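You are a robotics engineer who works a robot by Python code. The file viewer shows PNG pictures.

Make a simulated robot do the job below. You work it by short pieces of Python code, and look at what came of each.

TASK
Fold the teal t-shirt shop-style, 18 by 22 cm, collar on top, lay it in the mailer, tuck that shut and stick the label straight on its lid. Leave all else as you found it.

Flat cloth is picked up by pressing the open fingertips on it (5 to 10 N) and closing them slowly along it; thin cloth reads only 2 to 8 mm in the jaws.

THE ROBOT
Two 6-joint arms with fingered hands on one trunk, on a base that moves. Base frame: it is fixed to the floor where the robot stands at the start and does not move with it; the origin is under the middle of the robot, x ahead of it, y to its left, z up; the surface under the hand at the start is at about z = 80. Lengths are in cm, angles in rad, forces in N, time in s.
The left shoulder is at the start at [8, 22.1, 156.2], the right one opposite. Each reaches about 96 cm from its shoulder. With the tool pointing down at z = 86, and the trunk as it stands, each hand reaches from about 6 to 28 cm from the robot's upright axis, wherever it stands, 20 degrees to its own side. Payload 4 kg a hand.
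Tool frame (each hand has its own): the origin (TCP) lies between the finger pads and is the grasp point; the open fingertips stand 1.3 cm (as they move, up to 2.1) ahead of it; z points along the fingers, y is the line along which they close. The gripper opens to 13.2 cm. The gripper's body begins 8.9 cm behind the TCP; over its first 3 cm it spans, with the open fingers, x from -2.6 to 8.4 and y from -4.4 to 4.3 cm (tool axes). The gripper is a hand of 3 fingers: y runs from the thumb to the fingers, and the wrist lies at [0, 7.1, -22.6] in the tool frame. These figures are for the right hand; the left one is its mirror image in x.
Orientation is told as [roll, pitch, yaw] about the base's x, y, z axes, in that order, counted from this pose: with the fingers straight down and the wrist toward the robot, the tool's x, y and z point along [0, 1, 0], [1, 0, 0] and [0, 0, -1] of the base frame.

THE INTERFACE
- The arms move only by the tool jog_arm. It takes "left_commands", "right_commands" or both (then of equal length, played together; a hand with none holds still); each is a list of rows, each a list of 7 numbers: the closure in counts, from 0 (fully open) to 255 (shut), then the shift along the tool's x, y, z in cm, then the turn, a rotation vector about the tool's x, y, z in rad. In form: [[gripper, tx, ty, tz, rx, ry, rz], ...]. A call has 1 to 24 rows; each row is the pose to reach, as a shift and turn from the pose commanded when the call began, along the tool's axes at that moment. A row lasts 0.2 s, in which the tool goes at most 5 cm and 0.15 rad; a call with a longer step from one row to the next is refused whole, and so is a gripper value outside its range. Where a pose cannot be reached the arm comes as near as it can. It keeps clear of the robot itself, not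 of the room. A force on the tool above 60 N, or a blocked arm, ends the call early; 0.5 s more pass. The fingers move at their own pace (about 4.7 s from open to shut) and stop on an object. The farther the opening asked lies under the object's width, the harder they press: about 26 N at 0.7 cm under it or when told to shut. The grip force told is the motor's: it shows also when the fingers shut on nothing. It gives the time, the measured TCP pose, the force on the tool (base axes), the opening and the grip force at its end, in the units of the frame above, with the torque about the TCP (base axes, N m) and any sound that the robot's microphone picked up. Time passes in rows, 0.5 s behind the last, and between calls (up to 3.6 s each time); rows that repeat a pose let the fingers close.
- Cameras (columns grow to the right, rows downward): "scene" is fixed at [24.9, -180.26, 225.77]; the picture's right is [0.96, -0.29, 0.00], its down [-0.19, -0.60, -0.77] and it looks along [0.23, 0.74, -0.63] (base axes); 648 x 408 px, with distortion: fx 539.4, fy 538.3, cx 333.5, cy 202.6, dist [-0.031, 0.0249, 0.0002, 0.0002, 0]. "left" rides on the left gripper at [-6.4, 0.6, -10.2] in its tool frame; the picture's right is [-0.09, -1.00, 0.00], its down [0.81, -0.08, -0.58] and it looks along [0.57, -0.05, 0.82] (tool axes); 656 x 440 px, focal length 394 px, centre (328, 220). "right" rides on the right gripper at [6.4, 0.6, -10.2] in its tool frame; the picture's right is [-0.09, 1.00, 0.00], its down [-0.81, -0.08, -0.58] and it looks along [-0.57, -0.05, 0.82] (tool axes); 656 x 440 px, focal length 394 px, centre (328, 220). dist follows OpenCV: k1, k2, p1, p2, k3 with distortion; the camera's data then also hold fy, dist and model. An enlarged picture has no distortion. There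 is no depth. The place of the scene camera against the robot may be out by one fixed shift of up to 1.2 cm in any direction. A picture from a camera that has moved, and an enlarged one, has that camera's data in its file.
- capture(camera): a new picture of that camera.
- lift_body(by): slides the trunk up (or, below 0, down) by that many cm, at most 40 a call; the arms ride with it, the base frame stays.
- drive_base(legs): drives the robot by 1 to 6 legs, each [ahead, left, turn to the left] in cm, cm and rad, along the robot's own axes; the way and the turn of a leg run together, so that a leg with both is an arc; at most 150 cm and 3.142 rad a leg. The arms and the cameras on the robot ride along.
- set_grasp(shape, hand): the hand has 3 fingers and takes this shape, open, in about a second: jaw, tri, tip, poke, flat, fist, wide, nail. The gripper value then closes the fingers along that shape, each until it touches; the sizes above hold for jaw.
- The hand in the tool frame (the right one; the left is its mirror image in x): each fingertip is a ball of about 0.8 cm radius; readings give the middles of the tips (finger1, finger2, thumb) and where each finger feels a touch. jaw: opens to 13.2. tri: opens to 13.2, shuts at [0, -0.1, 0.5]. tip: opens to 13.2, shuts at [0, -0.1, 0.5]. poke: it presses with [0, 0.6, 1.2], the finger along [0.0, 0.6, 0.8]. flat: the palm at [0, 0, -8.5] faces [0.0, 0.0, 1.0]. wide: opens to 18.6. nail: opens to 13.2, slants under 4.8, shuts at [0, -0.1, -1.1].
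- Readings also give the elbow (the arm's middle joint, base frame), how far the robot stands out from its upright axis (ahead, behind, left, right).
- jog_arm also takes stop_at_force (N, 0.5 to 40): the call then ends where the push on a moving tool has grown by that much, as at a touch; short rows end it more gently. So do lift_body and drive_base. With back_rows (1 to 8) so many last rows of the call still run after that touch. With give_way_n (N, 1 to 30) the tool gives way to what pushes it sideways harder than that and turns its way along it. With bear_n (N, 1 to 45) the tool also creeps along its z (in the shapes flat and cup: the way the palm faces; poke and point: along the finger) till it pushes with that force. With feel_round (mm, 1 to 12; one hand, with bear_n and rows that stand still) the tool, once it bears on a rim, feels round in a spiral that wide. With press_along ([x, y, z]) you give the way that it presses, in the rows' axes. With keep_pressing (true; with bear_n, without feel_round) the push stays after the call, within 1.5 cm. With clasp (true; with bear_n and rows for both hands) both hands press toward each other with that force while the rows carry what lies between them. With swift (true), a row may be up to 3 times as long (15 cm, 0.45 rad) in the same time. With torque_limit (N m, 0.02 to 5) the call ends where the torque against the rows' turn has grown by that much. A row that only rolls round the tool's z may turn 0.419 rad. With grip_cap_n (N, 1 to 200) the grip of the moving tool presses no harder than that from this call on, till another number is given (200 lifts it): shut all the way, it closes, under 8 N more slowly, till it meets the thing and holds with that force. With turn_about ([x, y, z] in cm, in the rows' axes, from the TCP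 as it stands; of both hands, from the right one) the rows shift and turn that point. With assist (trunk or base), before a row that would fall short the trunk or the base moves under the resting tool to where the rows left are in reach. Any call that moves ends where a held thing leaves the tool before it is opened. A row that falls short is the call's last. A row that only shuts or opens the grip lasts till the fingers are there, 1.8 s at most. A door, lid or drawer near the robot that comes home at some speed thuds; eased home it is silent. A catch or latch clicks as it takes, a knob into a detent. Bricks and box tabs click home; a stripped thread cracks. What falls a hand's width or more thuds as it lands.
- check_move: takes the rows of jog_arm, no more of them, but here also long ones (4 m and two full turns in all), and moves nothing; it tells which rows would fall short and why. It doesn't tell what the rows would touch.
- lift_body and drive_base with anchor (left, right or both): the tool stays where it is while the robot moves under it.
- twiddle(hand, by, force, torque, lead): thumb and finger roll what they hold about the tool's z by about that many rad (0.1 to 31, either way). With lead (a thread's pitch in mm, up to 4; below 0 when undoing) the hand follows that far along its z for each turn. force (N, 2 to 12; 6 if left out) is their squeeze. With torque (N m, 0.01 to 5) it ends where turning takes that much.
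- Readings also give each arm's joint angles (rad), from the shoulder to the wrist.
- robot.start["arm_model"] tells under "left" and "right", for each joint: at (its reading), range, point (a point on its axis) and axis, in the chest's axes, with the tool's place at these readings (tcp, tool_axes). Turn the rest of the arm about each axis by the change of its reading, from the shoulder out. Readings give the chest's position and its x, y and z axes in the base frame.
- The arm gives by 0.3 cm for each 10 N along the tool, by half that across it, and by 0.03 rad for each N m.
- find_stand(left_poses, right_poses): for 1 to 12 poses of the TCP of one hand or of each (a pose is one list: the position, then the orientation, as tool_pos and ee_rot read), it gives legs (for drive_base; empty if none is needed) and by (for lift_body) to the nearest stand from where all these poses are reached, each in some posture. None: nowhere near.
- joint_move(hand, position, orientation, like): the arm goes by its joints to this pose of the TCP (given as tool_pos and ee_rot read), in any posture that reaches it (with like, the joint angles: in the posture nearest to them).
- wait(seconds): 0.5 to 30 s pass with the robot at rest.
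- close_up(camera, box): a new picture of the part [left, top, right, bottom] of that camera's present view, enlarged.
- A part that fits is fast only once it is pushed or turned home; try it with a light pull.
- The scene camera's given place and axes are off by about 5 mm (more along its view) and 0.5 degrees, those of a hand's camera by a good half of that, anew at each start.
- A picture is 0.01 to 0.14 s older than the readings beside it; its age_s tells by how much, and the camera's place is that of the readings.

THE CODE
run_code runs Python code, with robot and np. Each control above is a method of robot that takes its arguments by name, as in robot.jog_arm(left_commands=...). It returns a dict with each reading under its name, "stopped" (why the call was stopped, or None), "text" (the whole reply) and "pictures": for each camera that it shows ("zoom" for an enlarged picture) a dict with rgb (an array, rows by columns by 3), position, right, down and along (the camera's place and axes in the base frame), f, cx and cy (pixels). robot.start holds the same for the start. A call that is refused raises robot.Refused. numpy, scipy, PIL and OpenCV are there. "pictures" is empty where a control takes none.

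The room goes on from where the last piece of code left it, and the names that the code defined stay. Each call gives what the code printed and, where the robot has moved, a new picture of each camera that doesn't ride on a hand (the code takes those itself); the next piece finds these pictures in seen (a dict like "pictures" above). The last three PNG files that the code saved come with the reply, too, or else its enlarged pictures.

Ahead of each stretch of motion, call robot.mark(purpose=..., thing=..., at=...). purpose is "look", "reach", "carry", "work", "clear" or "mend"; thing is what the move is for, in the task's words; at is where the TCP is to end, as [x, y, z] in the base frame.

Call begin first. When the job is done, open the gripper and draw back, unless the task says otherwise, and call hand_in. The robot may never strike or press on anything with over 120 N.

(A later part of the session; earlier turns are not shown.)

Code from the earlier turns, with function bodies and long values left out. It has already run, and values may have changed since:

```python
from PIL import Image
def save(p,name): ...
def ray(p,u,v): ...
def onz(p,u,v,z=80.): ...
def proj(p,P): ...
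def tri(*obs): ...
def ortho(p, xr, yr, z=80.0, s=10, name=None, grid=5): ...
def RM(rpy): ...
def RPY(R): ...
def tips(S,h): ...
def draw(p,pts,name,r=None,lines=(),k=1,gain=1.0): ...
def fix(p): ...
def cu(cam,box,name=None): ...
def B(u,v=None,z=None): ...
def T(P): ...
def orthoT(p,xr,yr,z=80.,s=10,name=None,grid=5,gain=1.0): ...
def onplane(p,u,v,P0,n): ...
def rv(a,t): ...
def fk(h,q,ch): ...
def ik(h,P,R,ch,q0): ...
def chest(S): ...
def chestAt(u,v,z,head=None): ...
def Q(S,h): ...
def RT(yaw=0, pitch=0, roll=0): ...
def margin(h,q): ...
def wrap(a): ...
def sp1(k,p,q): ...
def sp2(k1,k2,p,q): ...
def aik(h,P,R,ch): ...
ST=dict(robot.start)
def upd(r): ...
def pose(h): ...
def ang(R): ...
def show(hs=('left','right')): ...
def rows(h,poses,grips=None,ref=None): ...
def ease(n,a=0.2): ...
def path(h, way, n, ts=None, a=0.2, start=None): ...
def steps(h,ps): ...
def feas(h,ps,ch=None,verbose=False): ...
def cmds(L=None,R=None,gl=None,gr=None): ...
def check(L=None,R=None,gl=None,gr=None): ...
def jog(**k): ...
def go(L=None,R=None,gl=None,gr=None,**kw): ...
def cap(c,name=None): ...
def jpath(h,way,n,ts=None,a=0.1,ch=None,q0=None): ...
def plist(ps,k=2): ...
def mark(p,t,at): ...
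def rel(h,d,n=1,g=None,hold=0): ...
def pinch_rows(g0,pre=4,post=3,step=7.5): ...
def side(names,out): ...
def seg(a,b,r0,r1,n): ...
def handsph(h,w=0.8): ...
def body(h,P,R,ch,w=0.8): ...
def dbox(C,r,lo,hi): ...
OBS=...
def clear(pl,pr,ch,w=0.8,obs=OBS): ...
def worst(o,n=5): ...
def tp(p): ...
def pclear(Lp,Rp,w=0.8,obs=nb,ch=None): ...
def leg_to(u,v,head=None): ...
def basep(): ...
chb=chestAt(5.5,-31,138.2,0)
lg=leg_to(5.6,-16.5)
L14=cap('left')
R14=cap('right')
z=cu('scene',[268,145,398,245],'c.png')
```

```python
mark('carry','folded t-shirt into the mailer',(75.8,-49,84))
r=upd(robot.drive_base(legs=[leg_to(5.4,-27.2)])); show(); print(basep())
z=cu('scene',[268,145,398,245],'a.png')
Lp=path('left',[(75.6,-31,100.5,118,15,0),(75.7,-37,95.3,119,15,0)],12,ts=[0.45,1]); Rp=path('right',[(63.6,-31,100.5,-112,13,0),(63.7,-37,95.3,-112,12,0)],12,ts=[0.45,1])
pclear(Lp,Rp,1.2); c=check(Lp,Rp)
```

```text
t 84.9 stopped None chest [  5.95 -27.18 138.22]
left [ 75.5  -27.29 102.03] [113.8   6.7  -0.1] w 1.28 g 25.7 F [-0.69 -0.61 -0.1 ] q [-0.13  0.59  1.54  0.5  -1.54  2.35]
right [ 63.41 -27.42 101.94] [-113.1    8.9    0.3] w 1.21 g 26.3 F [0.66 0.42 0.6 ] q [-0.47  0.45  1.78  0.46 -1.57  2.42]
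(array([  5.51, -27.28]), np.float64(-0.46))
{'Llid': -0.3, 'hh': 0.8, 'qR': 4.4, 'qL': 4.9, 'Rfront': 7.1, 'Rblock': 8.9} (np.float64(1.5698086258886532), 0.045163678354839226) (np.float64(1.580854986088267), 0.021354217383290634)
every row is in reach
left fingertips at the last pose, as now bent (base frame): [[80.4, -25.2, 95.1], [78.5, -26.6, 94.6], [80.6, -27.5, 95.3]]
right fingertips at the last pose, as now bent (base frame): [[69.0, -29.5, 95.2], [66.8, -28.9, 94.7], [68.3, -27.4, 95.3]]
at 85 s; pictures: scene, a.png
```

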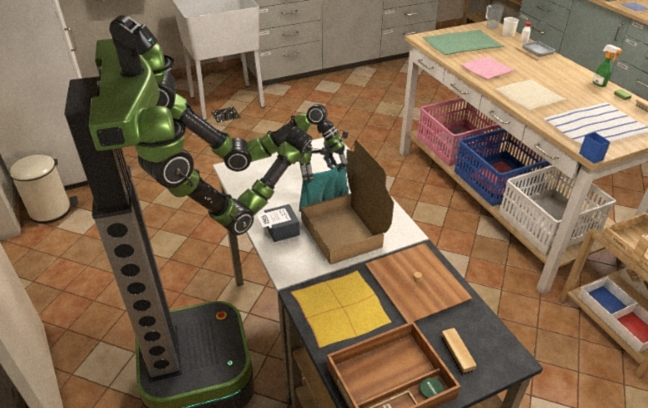

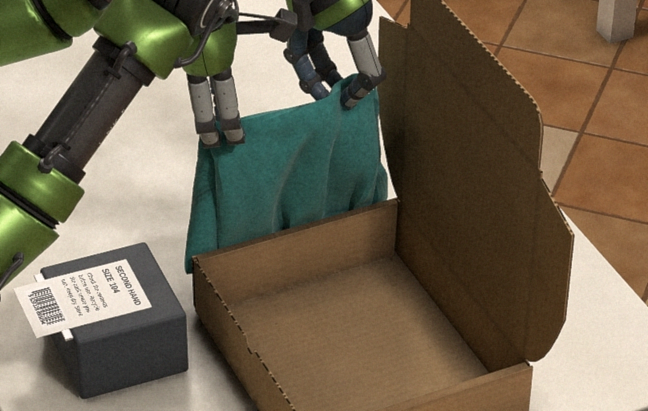

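```python
Lp=path('left',[(75.5,-30.5,102.2,117,14,0),(75.7,-37,100,118,15,-2),(75.8,-41.5,95,119,14,-6)],16,ts=[0.28,0.65,1]); Rp=path('right',[(63.45,-30.5,102.2,-113,14,0),(63.65,-37,100,-113,14,-2),(63.75,-41.5,95,-113,12,-5)],16,ts=[0.28,0.65,1])
pclear(Lp,Rp,1.2); c=check(Lp,Rp)
if 'short' not in c['text']:
    r=go(Lp,Rp); show()
    L15=cap('left'); R15=cap('right'); side([L15['rgb'],R15['rgb']],'b.png'); z=cu('scene',[278,165,398,265],'c.png')
```

```text
{'Llid': -0.3, 'hh': 1.2, 'qR': 4.3, 'qL': 4.9, 'Rfront': 6.9, 'Rblock': 10.8} (np.float64(1.48330682374273), 0.04098048135282375) (np.float64(1.4892514210572638), 0.028021837189615657)
every row is in reach
left fingertips at the last pose, as now bent (base frame): [[81.1, -29.7, 94.6], [79.2, -31.2, 94.3], [81.3, -32.0, 95.1]]
right fingertips at the last pose, as now bent (base frame): [[69.7, -34.0, 95.0], [67.4, -33.3, 94.4], [68.9, -31.9, 94.9]]
t 89.0 stopped None chest [  5.9  -27.4  138.22]
left [ 75.75 -41.69  94.96] [118.9  14.1  -6. ] w 1.26 g 26.2 F [-1.22 -0.04  0.1 ] q [-0.36  0.56  1.32  0.39 -1.04  2.47]
right [ 63.73 -41.64  94.97] [-112.8   12.    -4.7] w 1.21 g 26.2 F [ 1.45 -0.5   1.2 ] q [-0.22  0.29  1.81  0.52 -1.55  2.1 ]
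at 89 s; pictures: scene, b.png, c.png
```

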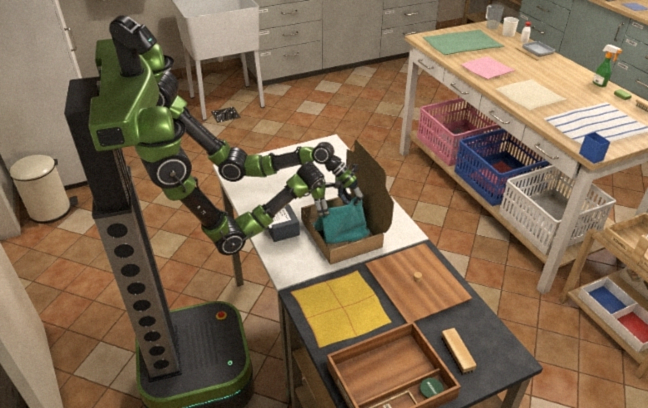

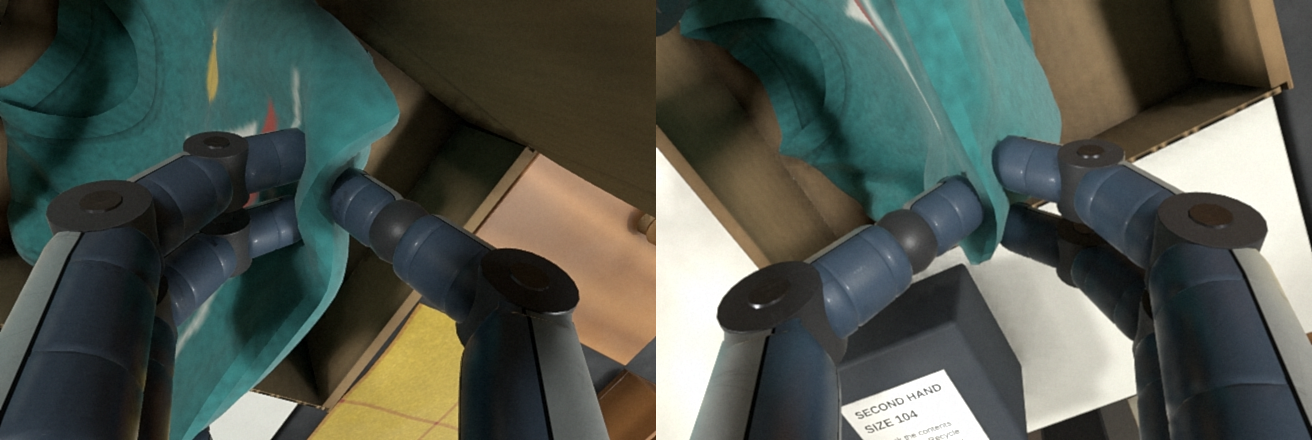

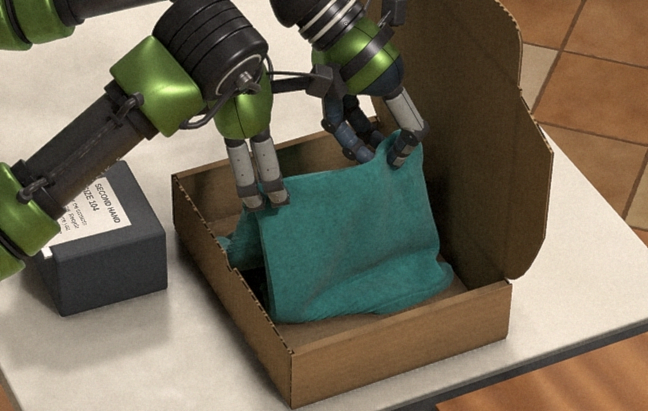

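```python
side([orthoT(L15,(55,86),(-56,-24),z=81.5,s=17),orthoT(R15,(55,86),(-56,-24),z=81.5,s=17),orthoT(z,(55,86),(-56,-24),z=80.5,s=17)],'a.png')
b=cu('scene',[305,195,385,255]); Image.fromarray((255*(np.asarray(b['rgb'])/255.)**0.6).astype(np.uint8)).resize((1296,822),Image.BICUBIC).save('b.png')
```

```text
at 89 s; pictures: a.png, b.png
```

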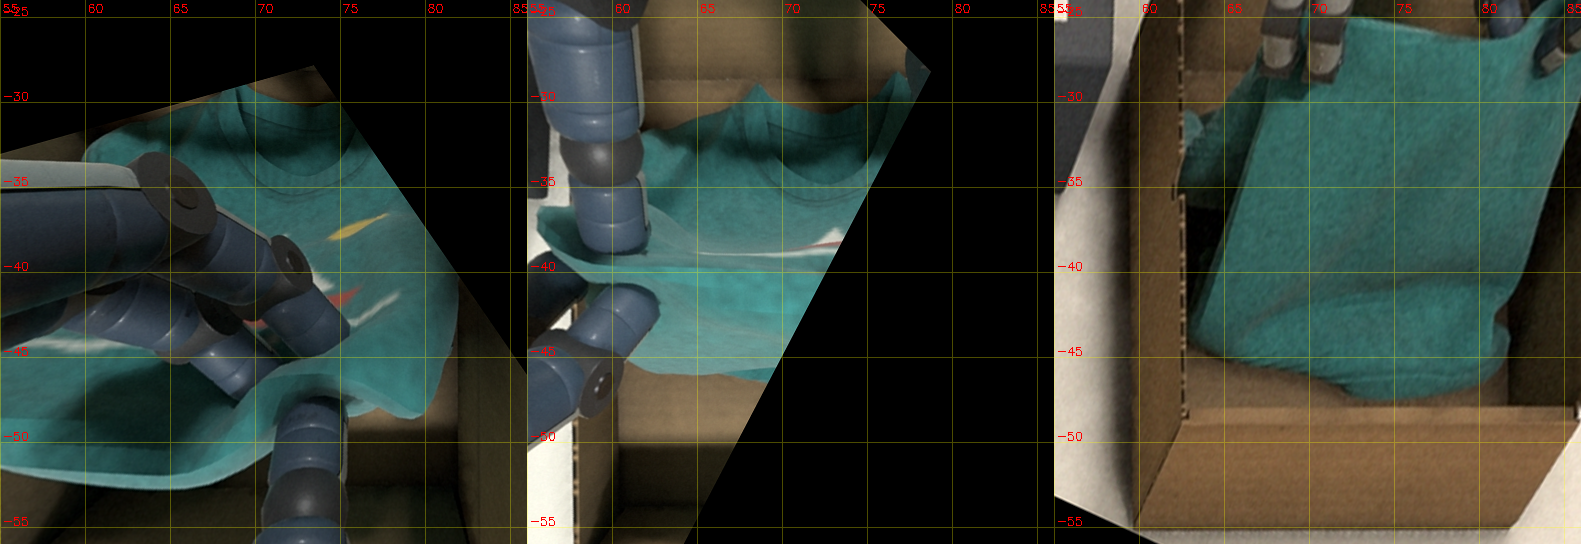

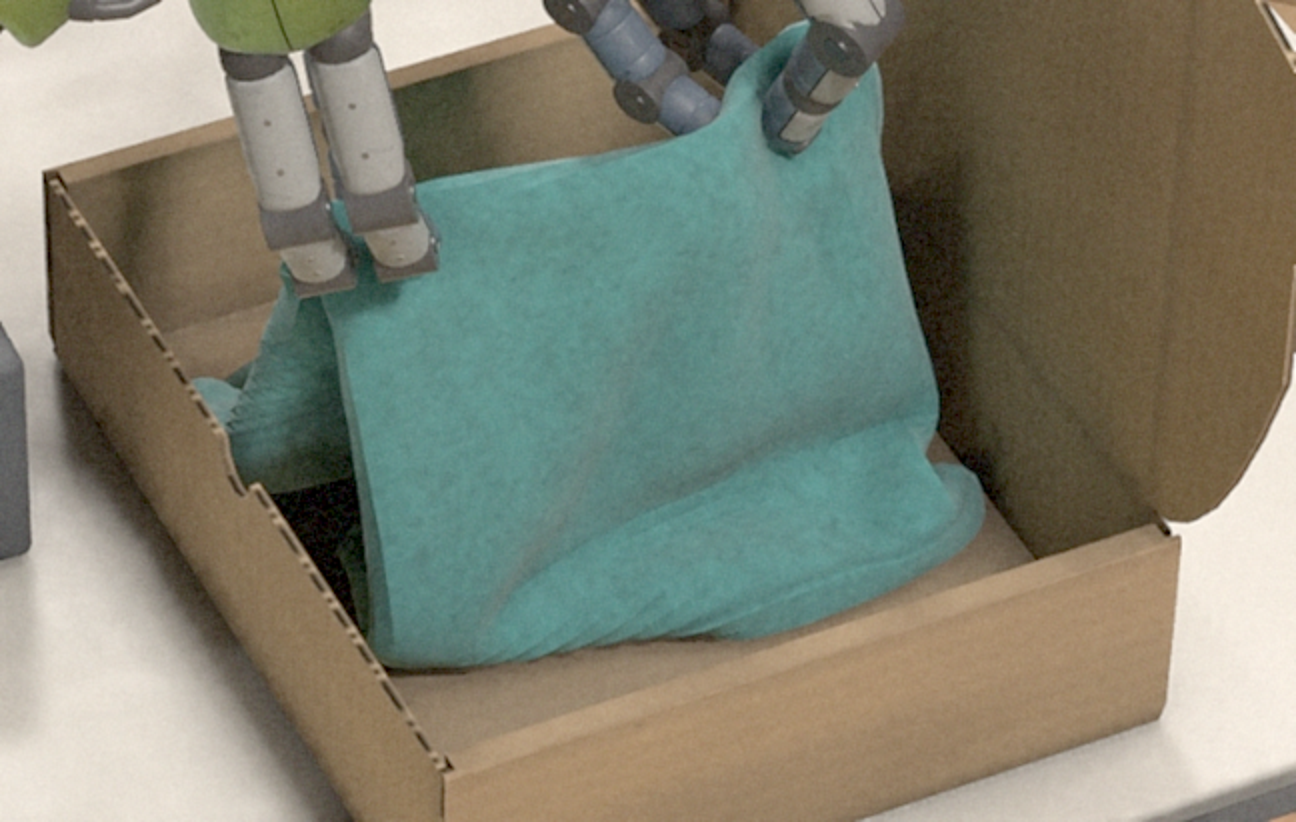

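```python
mark('mend','folded t-shirt, hem landed short in the mailer',(75.6,-29,100.7))
wy=[(-39.5,103.5),(-34,109.3),(-25,109.6),(-20.2,106),(-21,102),(-28.5,100.9)]; ts=[0.17,0.33,0.5,0.65,0.78,1]
Lp=path('left',[(75.6,v,z,118,15,0) for v,z in wy],24,ts=ts,a=0.12); Rp=path('right',[(63.6,v,z,-113,15,0) for v,z in wy],24,ts=ts,a=0.12)
pclear(Lp,Rp,1.2); c=check(Lp,Rp)
if 'short' not in c['text']:
    r=go(Lp,Rp); show()
    L15=cap('left'); R15=cap('right'); side([L15['rgb'],R15['rgb']],'b.png'); z=cu('scene',[278,155,398,255],'c.png')
```

```text
{'hh': 0.2, 'Llid': 1.2, 'qR': 2.8, 'qL': 4.1, 'Rfront': 7.6, 'Rblock': 11.4} (np.float64(2.636088955113072), 0.035960487611427366) (np.float64(2.636088955113072), 0.03208212053943925)
right hand would fall short: row 13, 14 (row 13: the arm would meet the other arm; short by 1.3 cm and 0.0 rad; the last pose is in reach with the trunk moved by 15.0 cm; with assist the robot looks for a place from which the rows are in reach)
left fingertips at the last pose, as now bent (base frame): [[79.2, -16.6, 100.7], [77.3, -18.0, 100.3], [79.3, -18.9, 101.0]]
right fingertips at the last pose, as now bent (base frame): [[67.8, -20.9, 100.8], [65.6, -20.3, 100.2], [67.1, -18.9, 100.9]]
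at 89 s; pictures: scene
```

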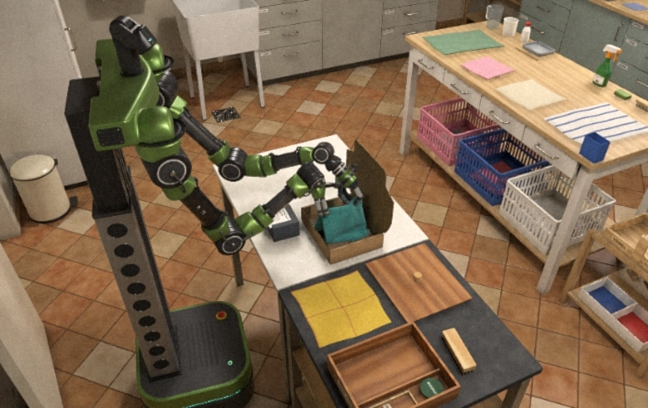

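```python
Lp=path('left',[(75.6,v,z,116,15,-6) for v,z in wy],24,ts=ts,a=0.12); Rp=path('right',[(63.6,v,z,-112,15,4) for v,z in wy],24,ts=ts,a=0.12)
pclear(Lp,Rp,1.2); c=check(Lp,Rp)
if 'short' not in c['text']:
    r=go(Lp,Rp); show()
    L15=cap('left'); R15=cap('right'); side([L15['rgb'],R15['rgb']],'b.png'); z=cu('scene',[278,155,398,255],'c.png')
```

```text
{'Llid': 1.1, 'hh': 1.4, 'qR': 3.0, 'qL': 4.4, 'Rfront': 7.6, 'Rblock': 11.4} (np.float64(2.636088955113072), 0.017138515599729266) (np.float64(2.636088955113072), 0.05160655554700075)
every row is in reach
left fingertips at the last pose, as now bent (base frame): [[79.3, -16.7, 100.6], [77.3, -18.0, 100.2], [79.3, -19.0, 101.0]]
right fingertips at the last pose, as now bent (base frame): [[67.9, -20.9, 100.7], [65.6, -20.2, 100.2], [67.1, -18.9, 100.9]]
t 94.4 stopped None chest [  5.92 -27.32 138.22]
left [ 75.6  -28.34 100.89] [116.3  14.9  -6. ] w 1.26 g 25.9 F [-0.46  0.36  0.  ] q [-0.13  0.48  1.64  0.54 -1.35  2.33]
right [ 63.67 -28.44 100.88] [-112.3   15.1    3.9] w 1.21 g 25.3 F [1.03 0.17 1.1 ] q [-0.44  0.36  1.85  0.5  -1.46  2.33]
at 95 s; pictures: scene, b.png, c.png
```

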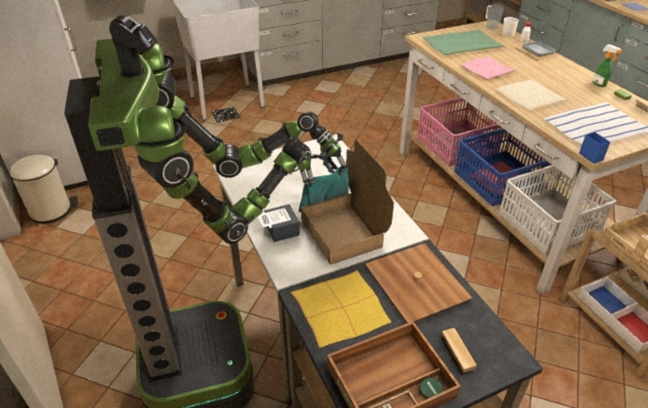

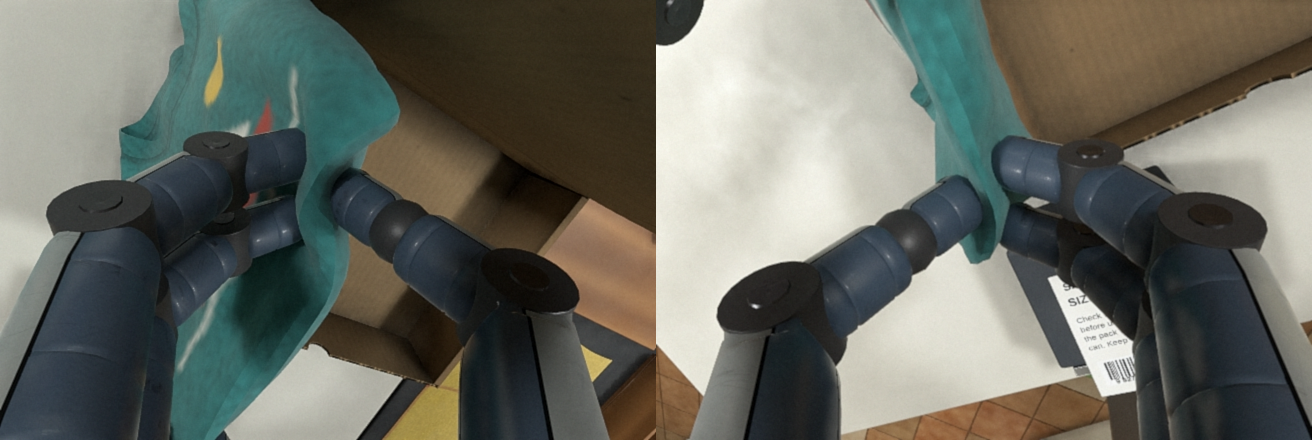

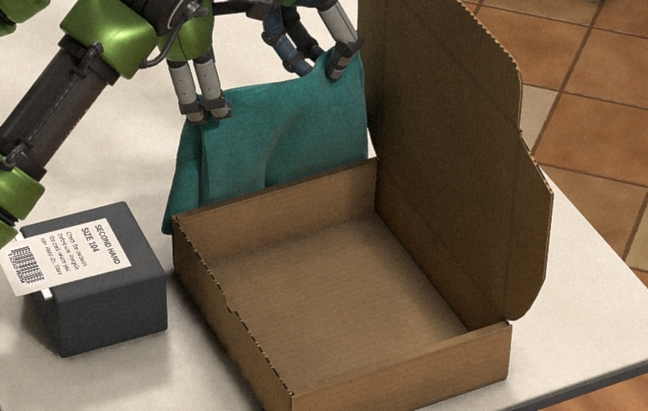

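```python
mark('carry','folded t-shirt into the mailer',(75.8,-49,84))
wy=[(-32,98.9,-6,2),(-36,95.9,-7,-1),(-39.5,92,-9,-4)]
Lp=path('left',[(75.7,v,z,118,15,a_) for v,z,a_,b_ in wy],12); Rp=path('right',[(63.75,v,z,-112,13,b_) for v,z,a_,b_ in wy],12)
pclear(Lp,Rp,1.2); c=check(Lp,Rp)
if 'short' not in c['text']:
    r=go(Lp,Rp); show()
    L16=cap('left'); R16=cap('right'); side([L16['rgb'],R16['rgb']],'b.png'); z=cu('scene',[278,165,398,265],'c.png')
```

```text
{'Llid': 1.3, 'hh': 1.6, 'Rfront': 4.1, 'qR': 5.1, 'qL': 6.2, 'Rblock': 8.2} (np.float64(1.5369745607188128), 0.010524777312904302) (np.float64(1.5369745607188128), 0.016414423642145796)
every row is in reach
left fingertips at the last pose, as now bent (base frame): [[80.8, -27.7, 91.6], [78.9, -29.1, 91.3], [80.9, -30.0, 92.2]]
right fingertips at the last pose, as now bent (base frame): [[69.4, -31.9, 92.0], [67.2, -31.3, 91.4], [68.7, -29.8, 91.9]]
t 98.4 stopped None chest [  5.9  -27.37 138.22]
left [ 75.68 -39.57  91.99] [117.5  15.1  -9. ] w 1.26 g 25.6 F [-0.98  0.23 -0.3 ] q [-0.31  0.5   1.33  0.5  -0.97  2.36]
right [ 63.81 -39.46  92.06] [-111.8   13.    -4.1] w 1.21 g 25.9 F [1.26 0.34 0.5 ] q [-0.26  0.26  1.75  0.52 -1.45  2.07]
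at 98 s; pictures: scene, b.png, c.png
```

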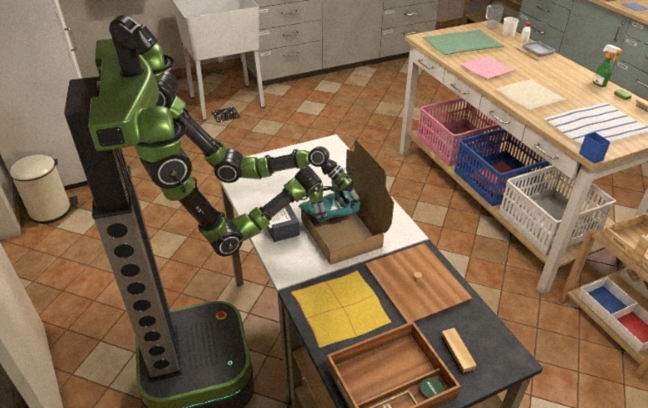

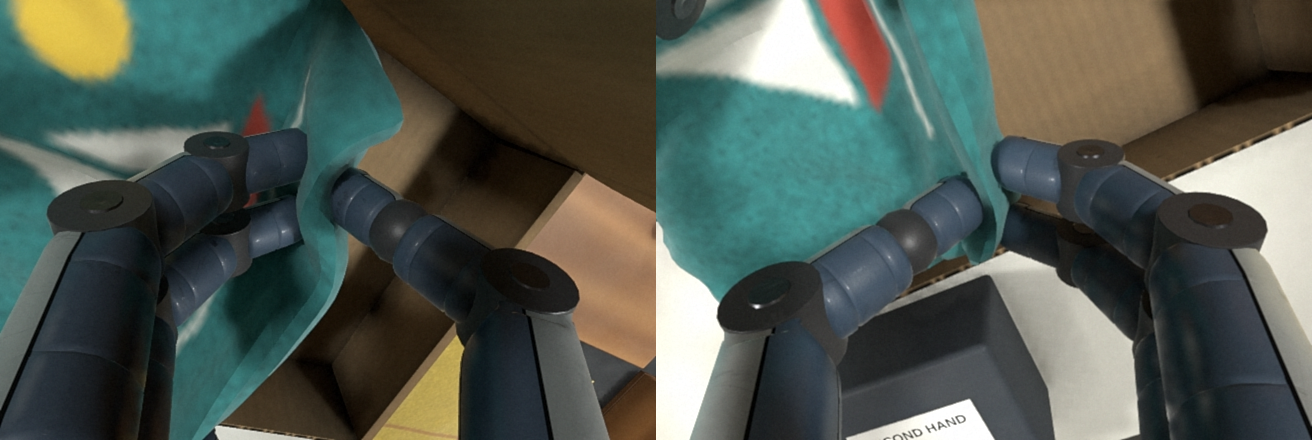

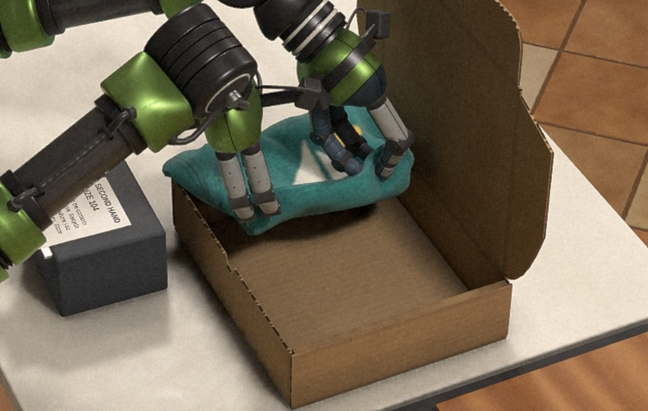

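```python
wy=[(-43,88.4,-12,-8,9),(-46.2,85.6,-16,-13,7),(-48.9,84,-18,-16,6)]
Lp=path('left',[(76.05,v,z,120,14,a_) for v,z,a_,b_,p in wy],14); Rp=path('right',[(64.15,v,z,-112,p,b_) for v,z,a_,b_,p in wy],14)
pclear(Lp,Rp,1.2); c=check(Lp,Rp)
if 'short' not in c['text']:
    r=go(Lp,Rp); show()
    L17=cap('left'); R17=cap('right'); side([L17['rgb'],R17['rgb']],'b.png'); z=cu('scene',[278,165,398,265],'c.png')
```

```text
{'Rfront': 0.3, 'hh': 0.4, 'Rrw': 0.6, 'Llid': 0.9, 'Lrw': 1.5, 'qR': 5.5} (np.float64(1.2425467103598007), 0.02144845341146268) (np.float64(1.2771016008800997), 0.02555282425243668)
every row is in reach
left fingertips at the last pose, as now bent (base frame): [[82.4, -37.0, 83.4], [80.5, -38.5, 83.3], [82.6, -39.1, 84.3]]
right fingertips at the last pose, as now bent (base frame): [[71.0, -41.2, 84.1], [68.7, -40.7, 83.6], [70.2, -39.2, 83.7]]
t 101.7 stopped None chest [  5.92 -27.41 138.22]
left [ 76.14 -48.93  84.02] [120.4  13.8 -17.6] w 1.24 g 26.2 F [-1.57  0.31 -0.4 ] q [-0.4   0.64  0.81  0.8  -0.55  2.16]
right [ 64.11 -48.93  83.91] [-112.     5.9  -15.7] w 1.16 g 26.1 F [ 0.03 -0.51  0.8 ] q [-0.16  0.28  1.51  0.38 -1.44  1.91]
at 104 s; pictures: scene, b.png, c.png
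```

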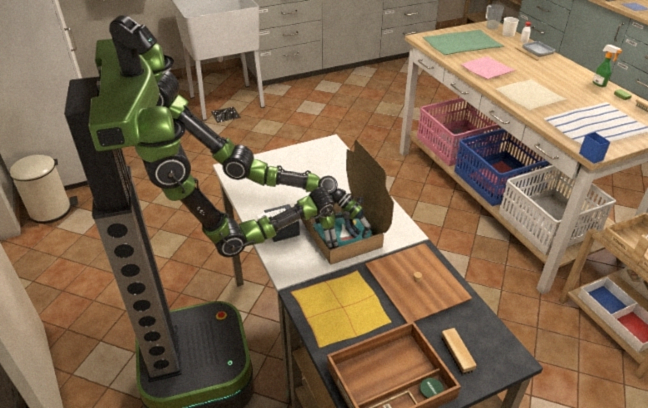

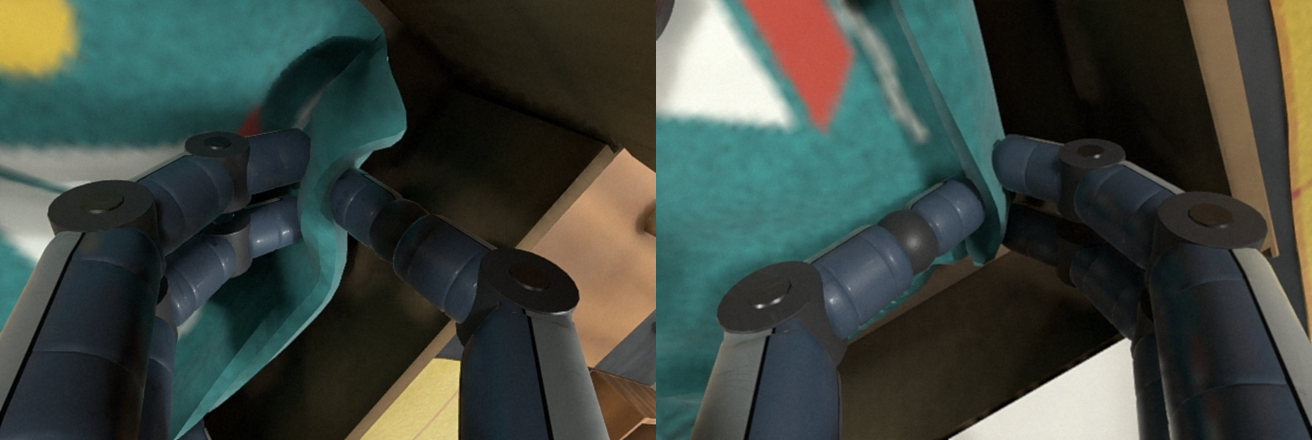

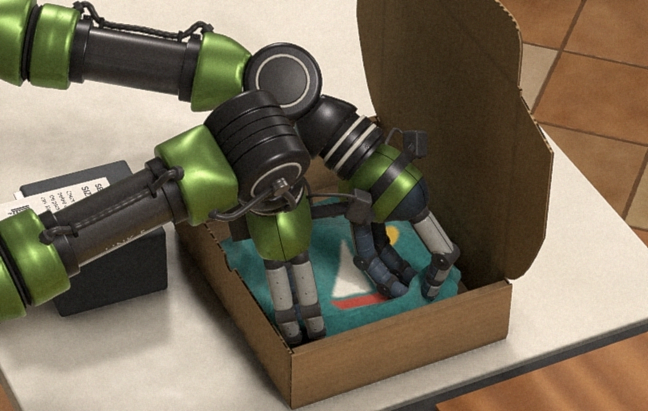

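```python
b=cu('scene',[305,195,385,255]); Image.fromarray((255*(np.asarray(b['rgb'])/255.)**0.7).astype(np.uint8)).resize((1296,822),Image.BICUBIC).save('b.png')
side([orthoT(b,(55,86),(-56,-24),z=83,s=20,gain=1.4),orthoT(b,(55,86),(-56,-24),z=86.7,s=20,gain=1.4)],'a.png')
print('sun',T(tri((L17,25,25),(z,393,235))[0]),tri((L17,25,25),(z,393,235))[1])
```

```text
sun [ 76.71 -41.1   84.13] [0.13, 0.13]
at 107 s; pictures: b.png, a.png
```

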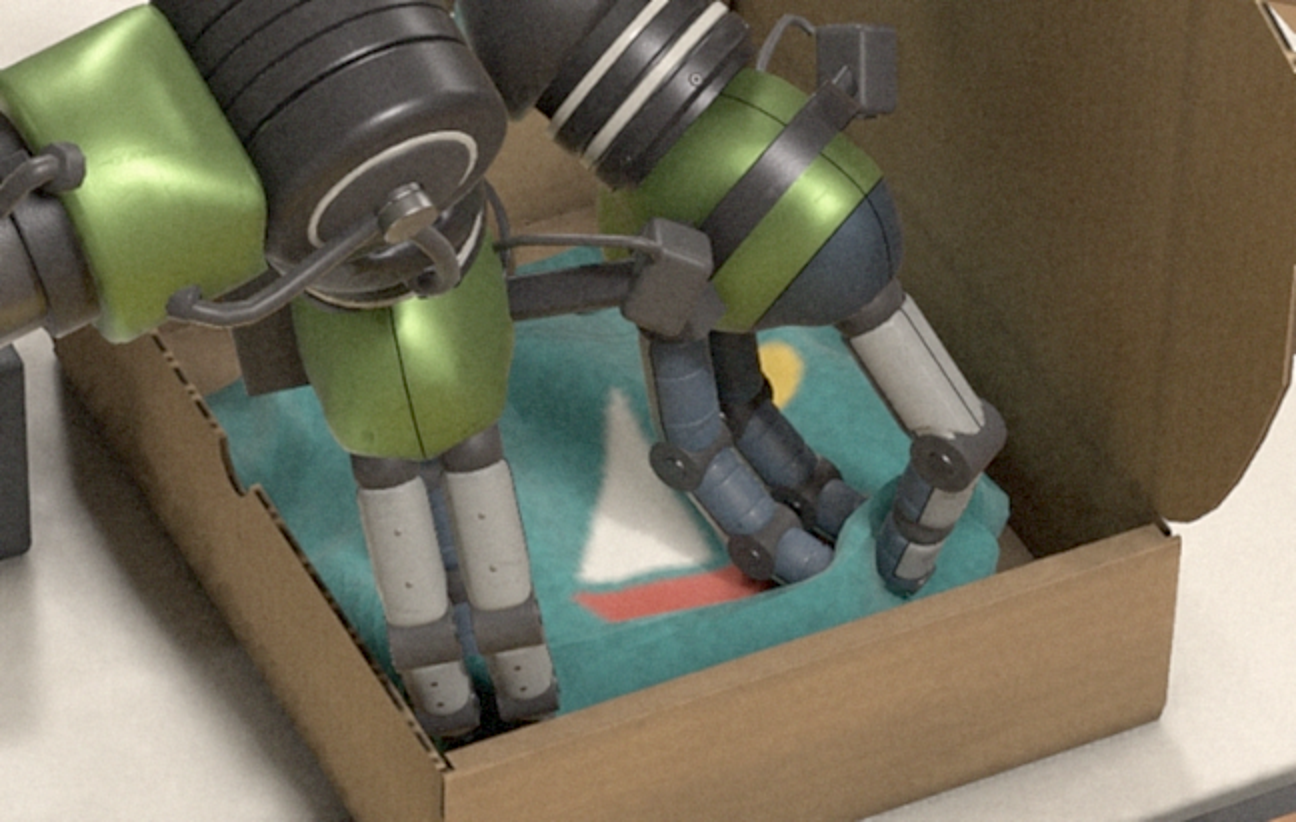

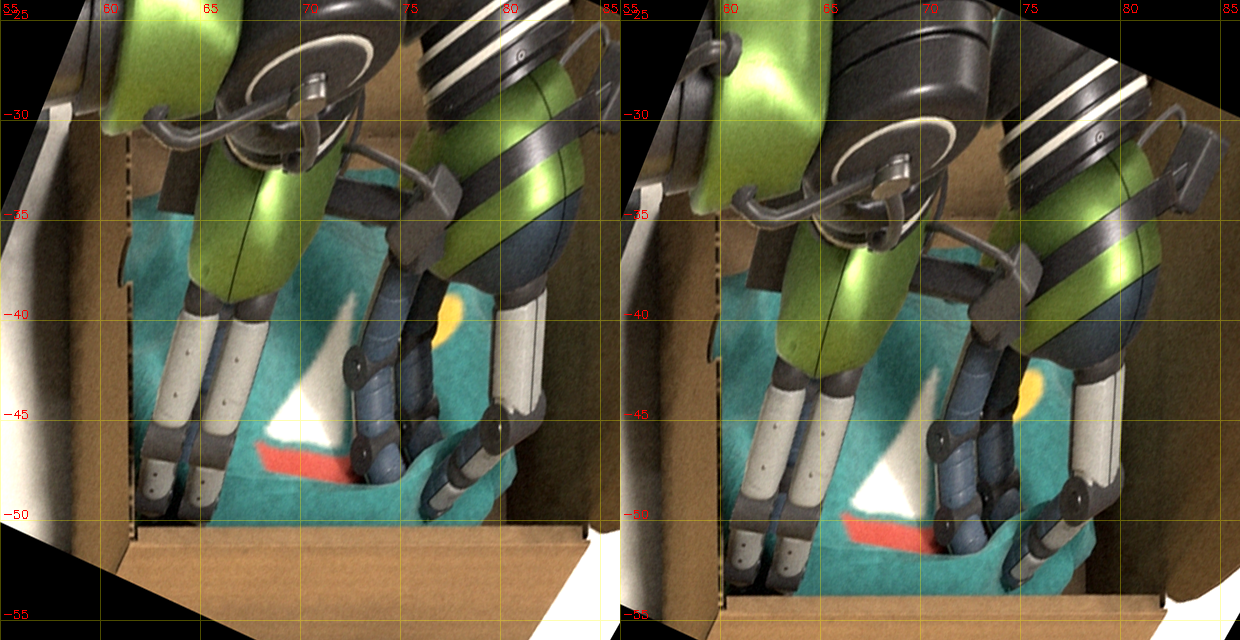

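```python
mark('clear','folded t-shirt in the mailer',(72,-33,101))
ts=[0.22,0.36,0.62,1]
Lp=path('left',[(76.05,-48.85,84.1,120,14,-18),(76.0,-48.85,85.2,120,14,-18),(75.6,-48.3,90.5,120,15,-16),(73,-36,101,122,16,-10)],18,ts=ts,a=0.1)
Rp=path('right',[(64.25,-48.55,84.1,-112,6,-16),(64.25,-48.5,85.2,-112,6,-16),(63.9,-48.8,90.5,-112,7,-12),(63,-50,100,-116,10,0)],18,ts=ts,a=0.1)
g=[205]*18
pclear(Lp,Rp,2.6); c=check(Lp,Rp,g,g)
if 'short' not in c['text']:
    r=go(Lp,Rp,g,g); show()
    L18=cap('left'); R18=cap('right'); side([L18['rgb'],R18['rgb']],'b.png'); z=cu('scene',[295,180,395,260],'c.png')
    side([orthoT(p,(55,86),(-56,-24),z=82.5,s=17,gain=1.2) for p in (L18,R18,z)],'a.png')
```

```text
{'hh': 0.0, 'Rfront': 0.2, 'Rrw': 0.2, 'Llid': 0.8, 'Lrw': 1.1, 'qR': 2.8} (np.float64(3.1768421356287466), 0.01850992794474551) (np.float64(1.5884393862848638), 0.0438586862920351)
every row is in reach
left fingertips at the last pose, as now bent (base frame): [[77.4, -24.4, 100.5], [75.6, -26.0, 100.2], [77.7, -26.6, 101.1]]
right fingertips at the last pose, as now bent (base frame): [[69.9, -42.5, 99.9], [67.7, -41.6, 99.4], [69.3, -40.3, 100.0]]
t 111.0 stopped None chest [  5.9  -27.39 138.22]
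left [ 72.9  -35.9  100.91] [121.9  16.2 -10.5] w 2.62 g 0.1 F [ 0.19 -0.13  0.  ] q [-0.27  0.43  1.69  0.43 -1.19  2.54]
right [ 62.95 -49.92 100.05] [-116.2   10.    -0.3] w 2.58 g 0.0 F [-0.26  0.34  0.9 ] q [-0.01  0.34  1.89  0.68 -1.73  2.13]
at 111 s; pictures: scene, b.png, c.png, a.png
```

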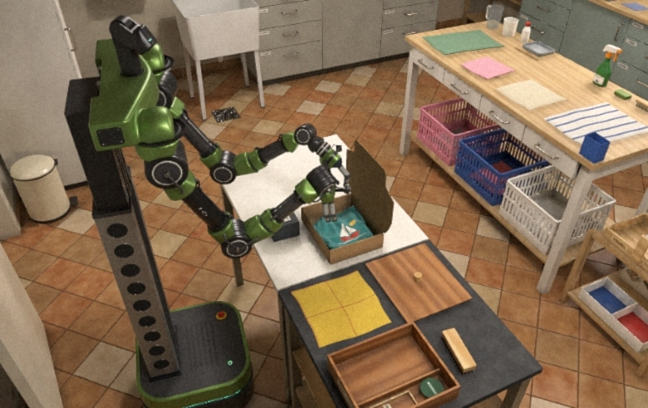

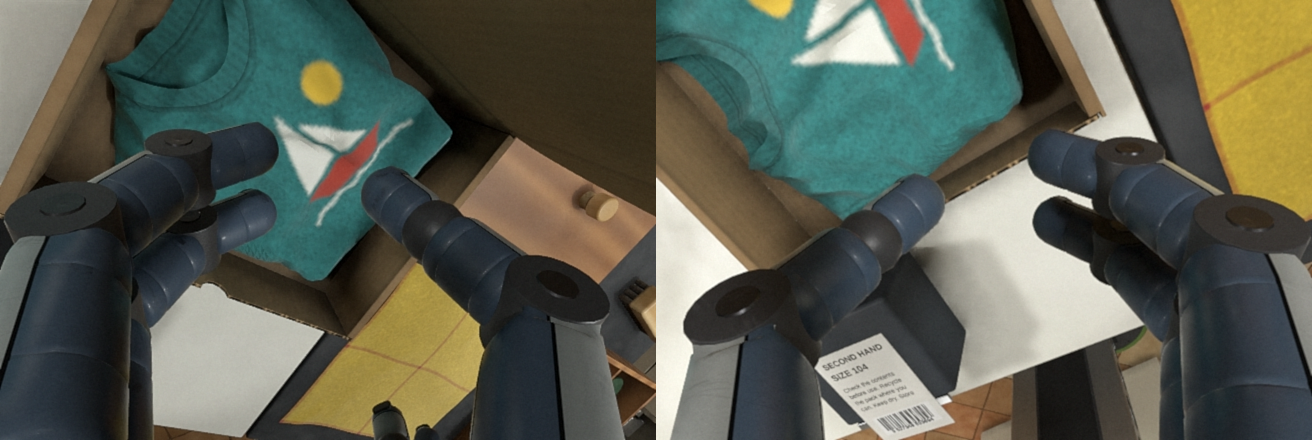

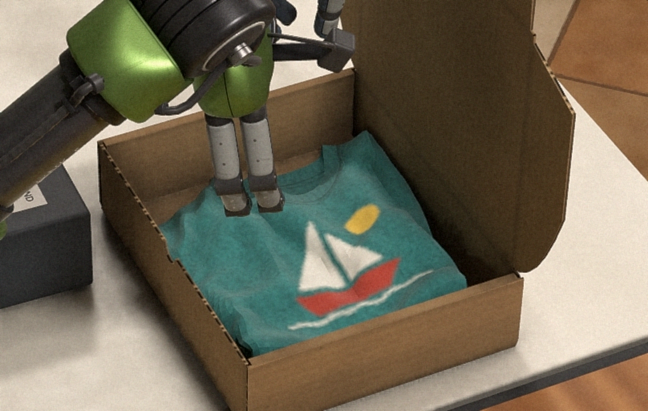

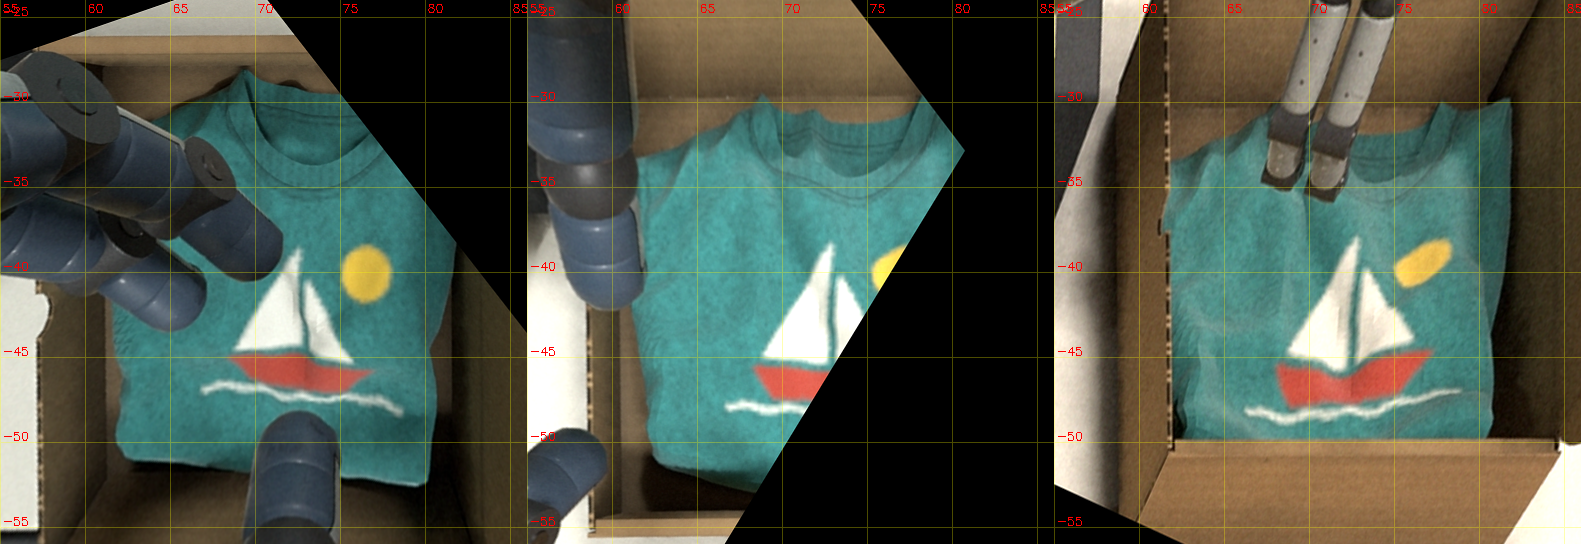

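```python
def gam(p,g=0.7,k=1):
    im=Image.fromarray((255*(np.asarray(p['rgb'])/255.)**g).astype(np.uint8))
    return np.asarray(im.resize((im.width*k,im.height*k),Image.BICUBIC))
a=cu('left',[60,0,500,340]); b=cu('right',[0,0,460,260]); c=cu('scene',[305,195,385,255])
ZA,ZB,ZC=a,b,c
Image.fromarray(gam(a,0.7,2)).save('a.png'); Image.fromarray(gam(b,0.7,2)).save('b.png'); Image.fromarray(gam(c,0.7,2)).save('c.png')
```

```text
at 111 s; pictures: a.png, b.png, c.png
```

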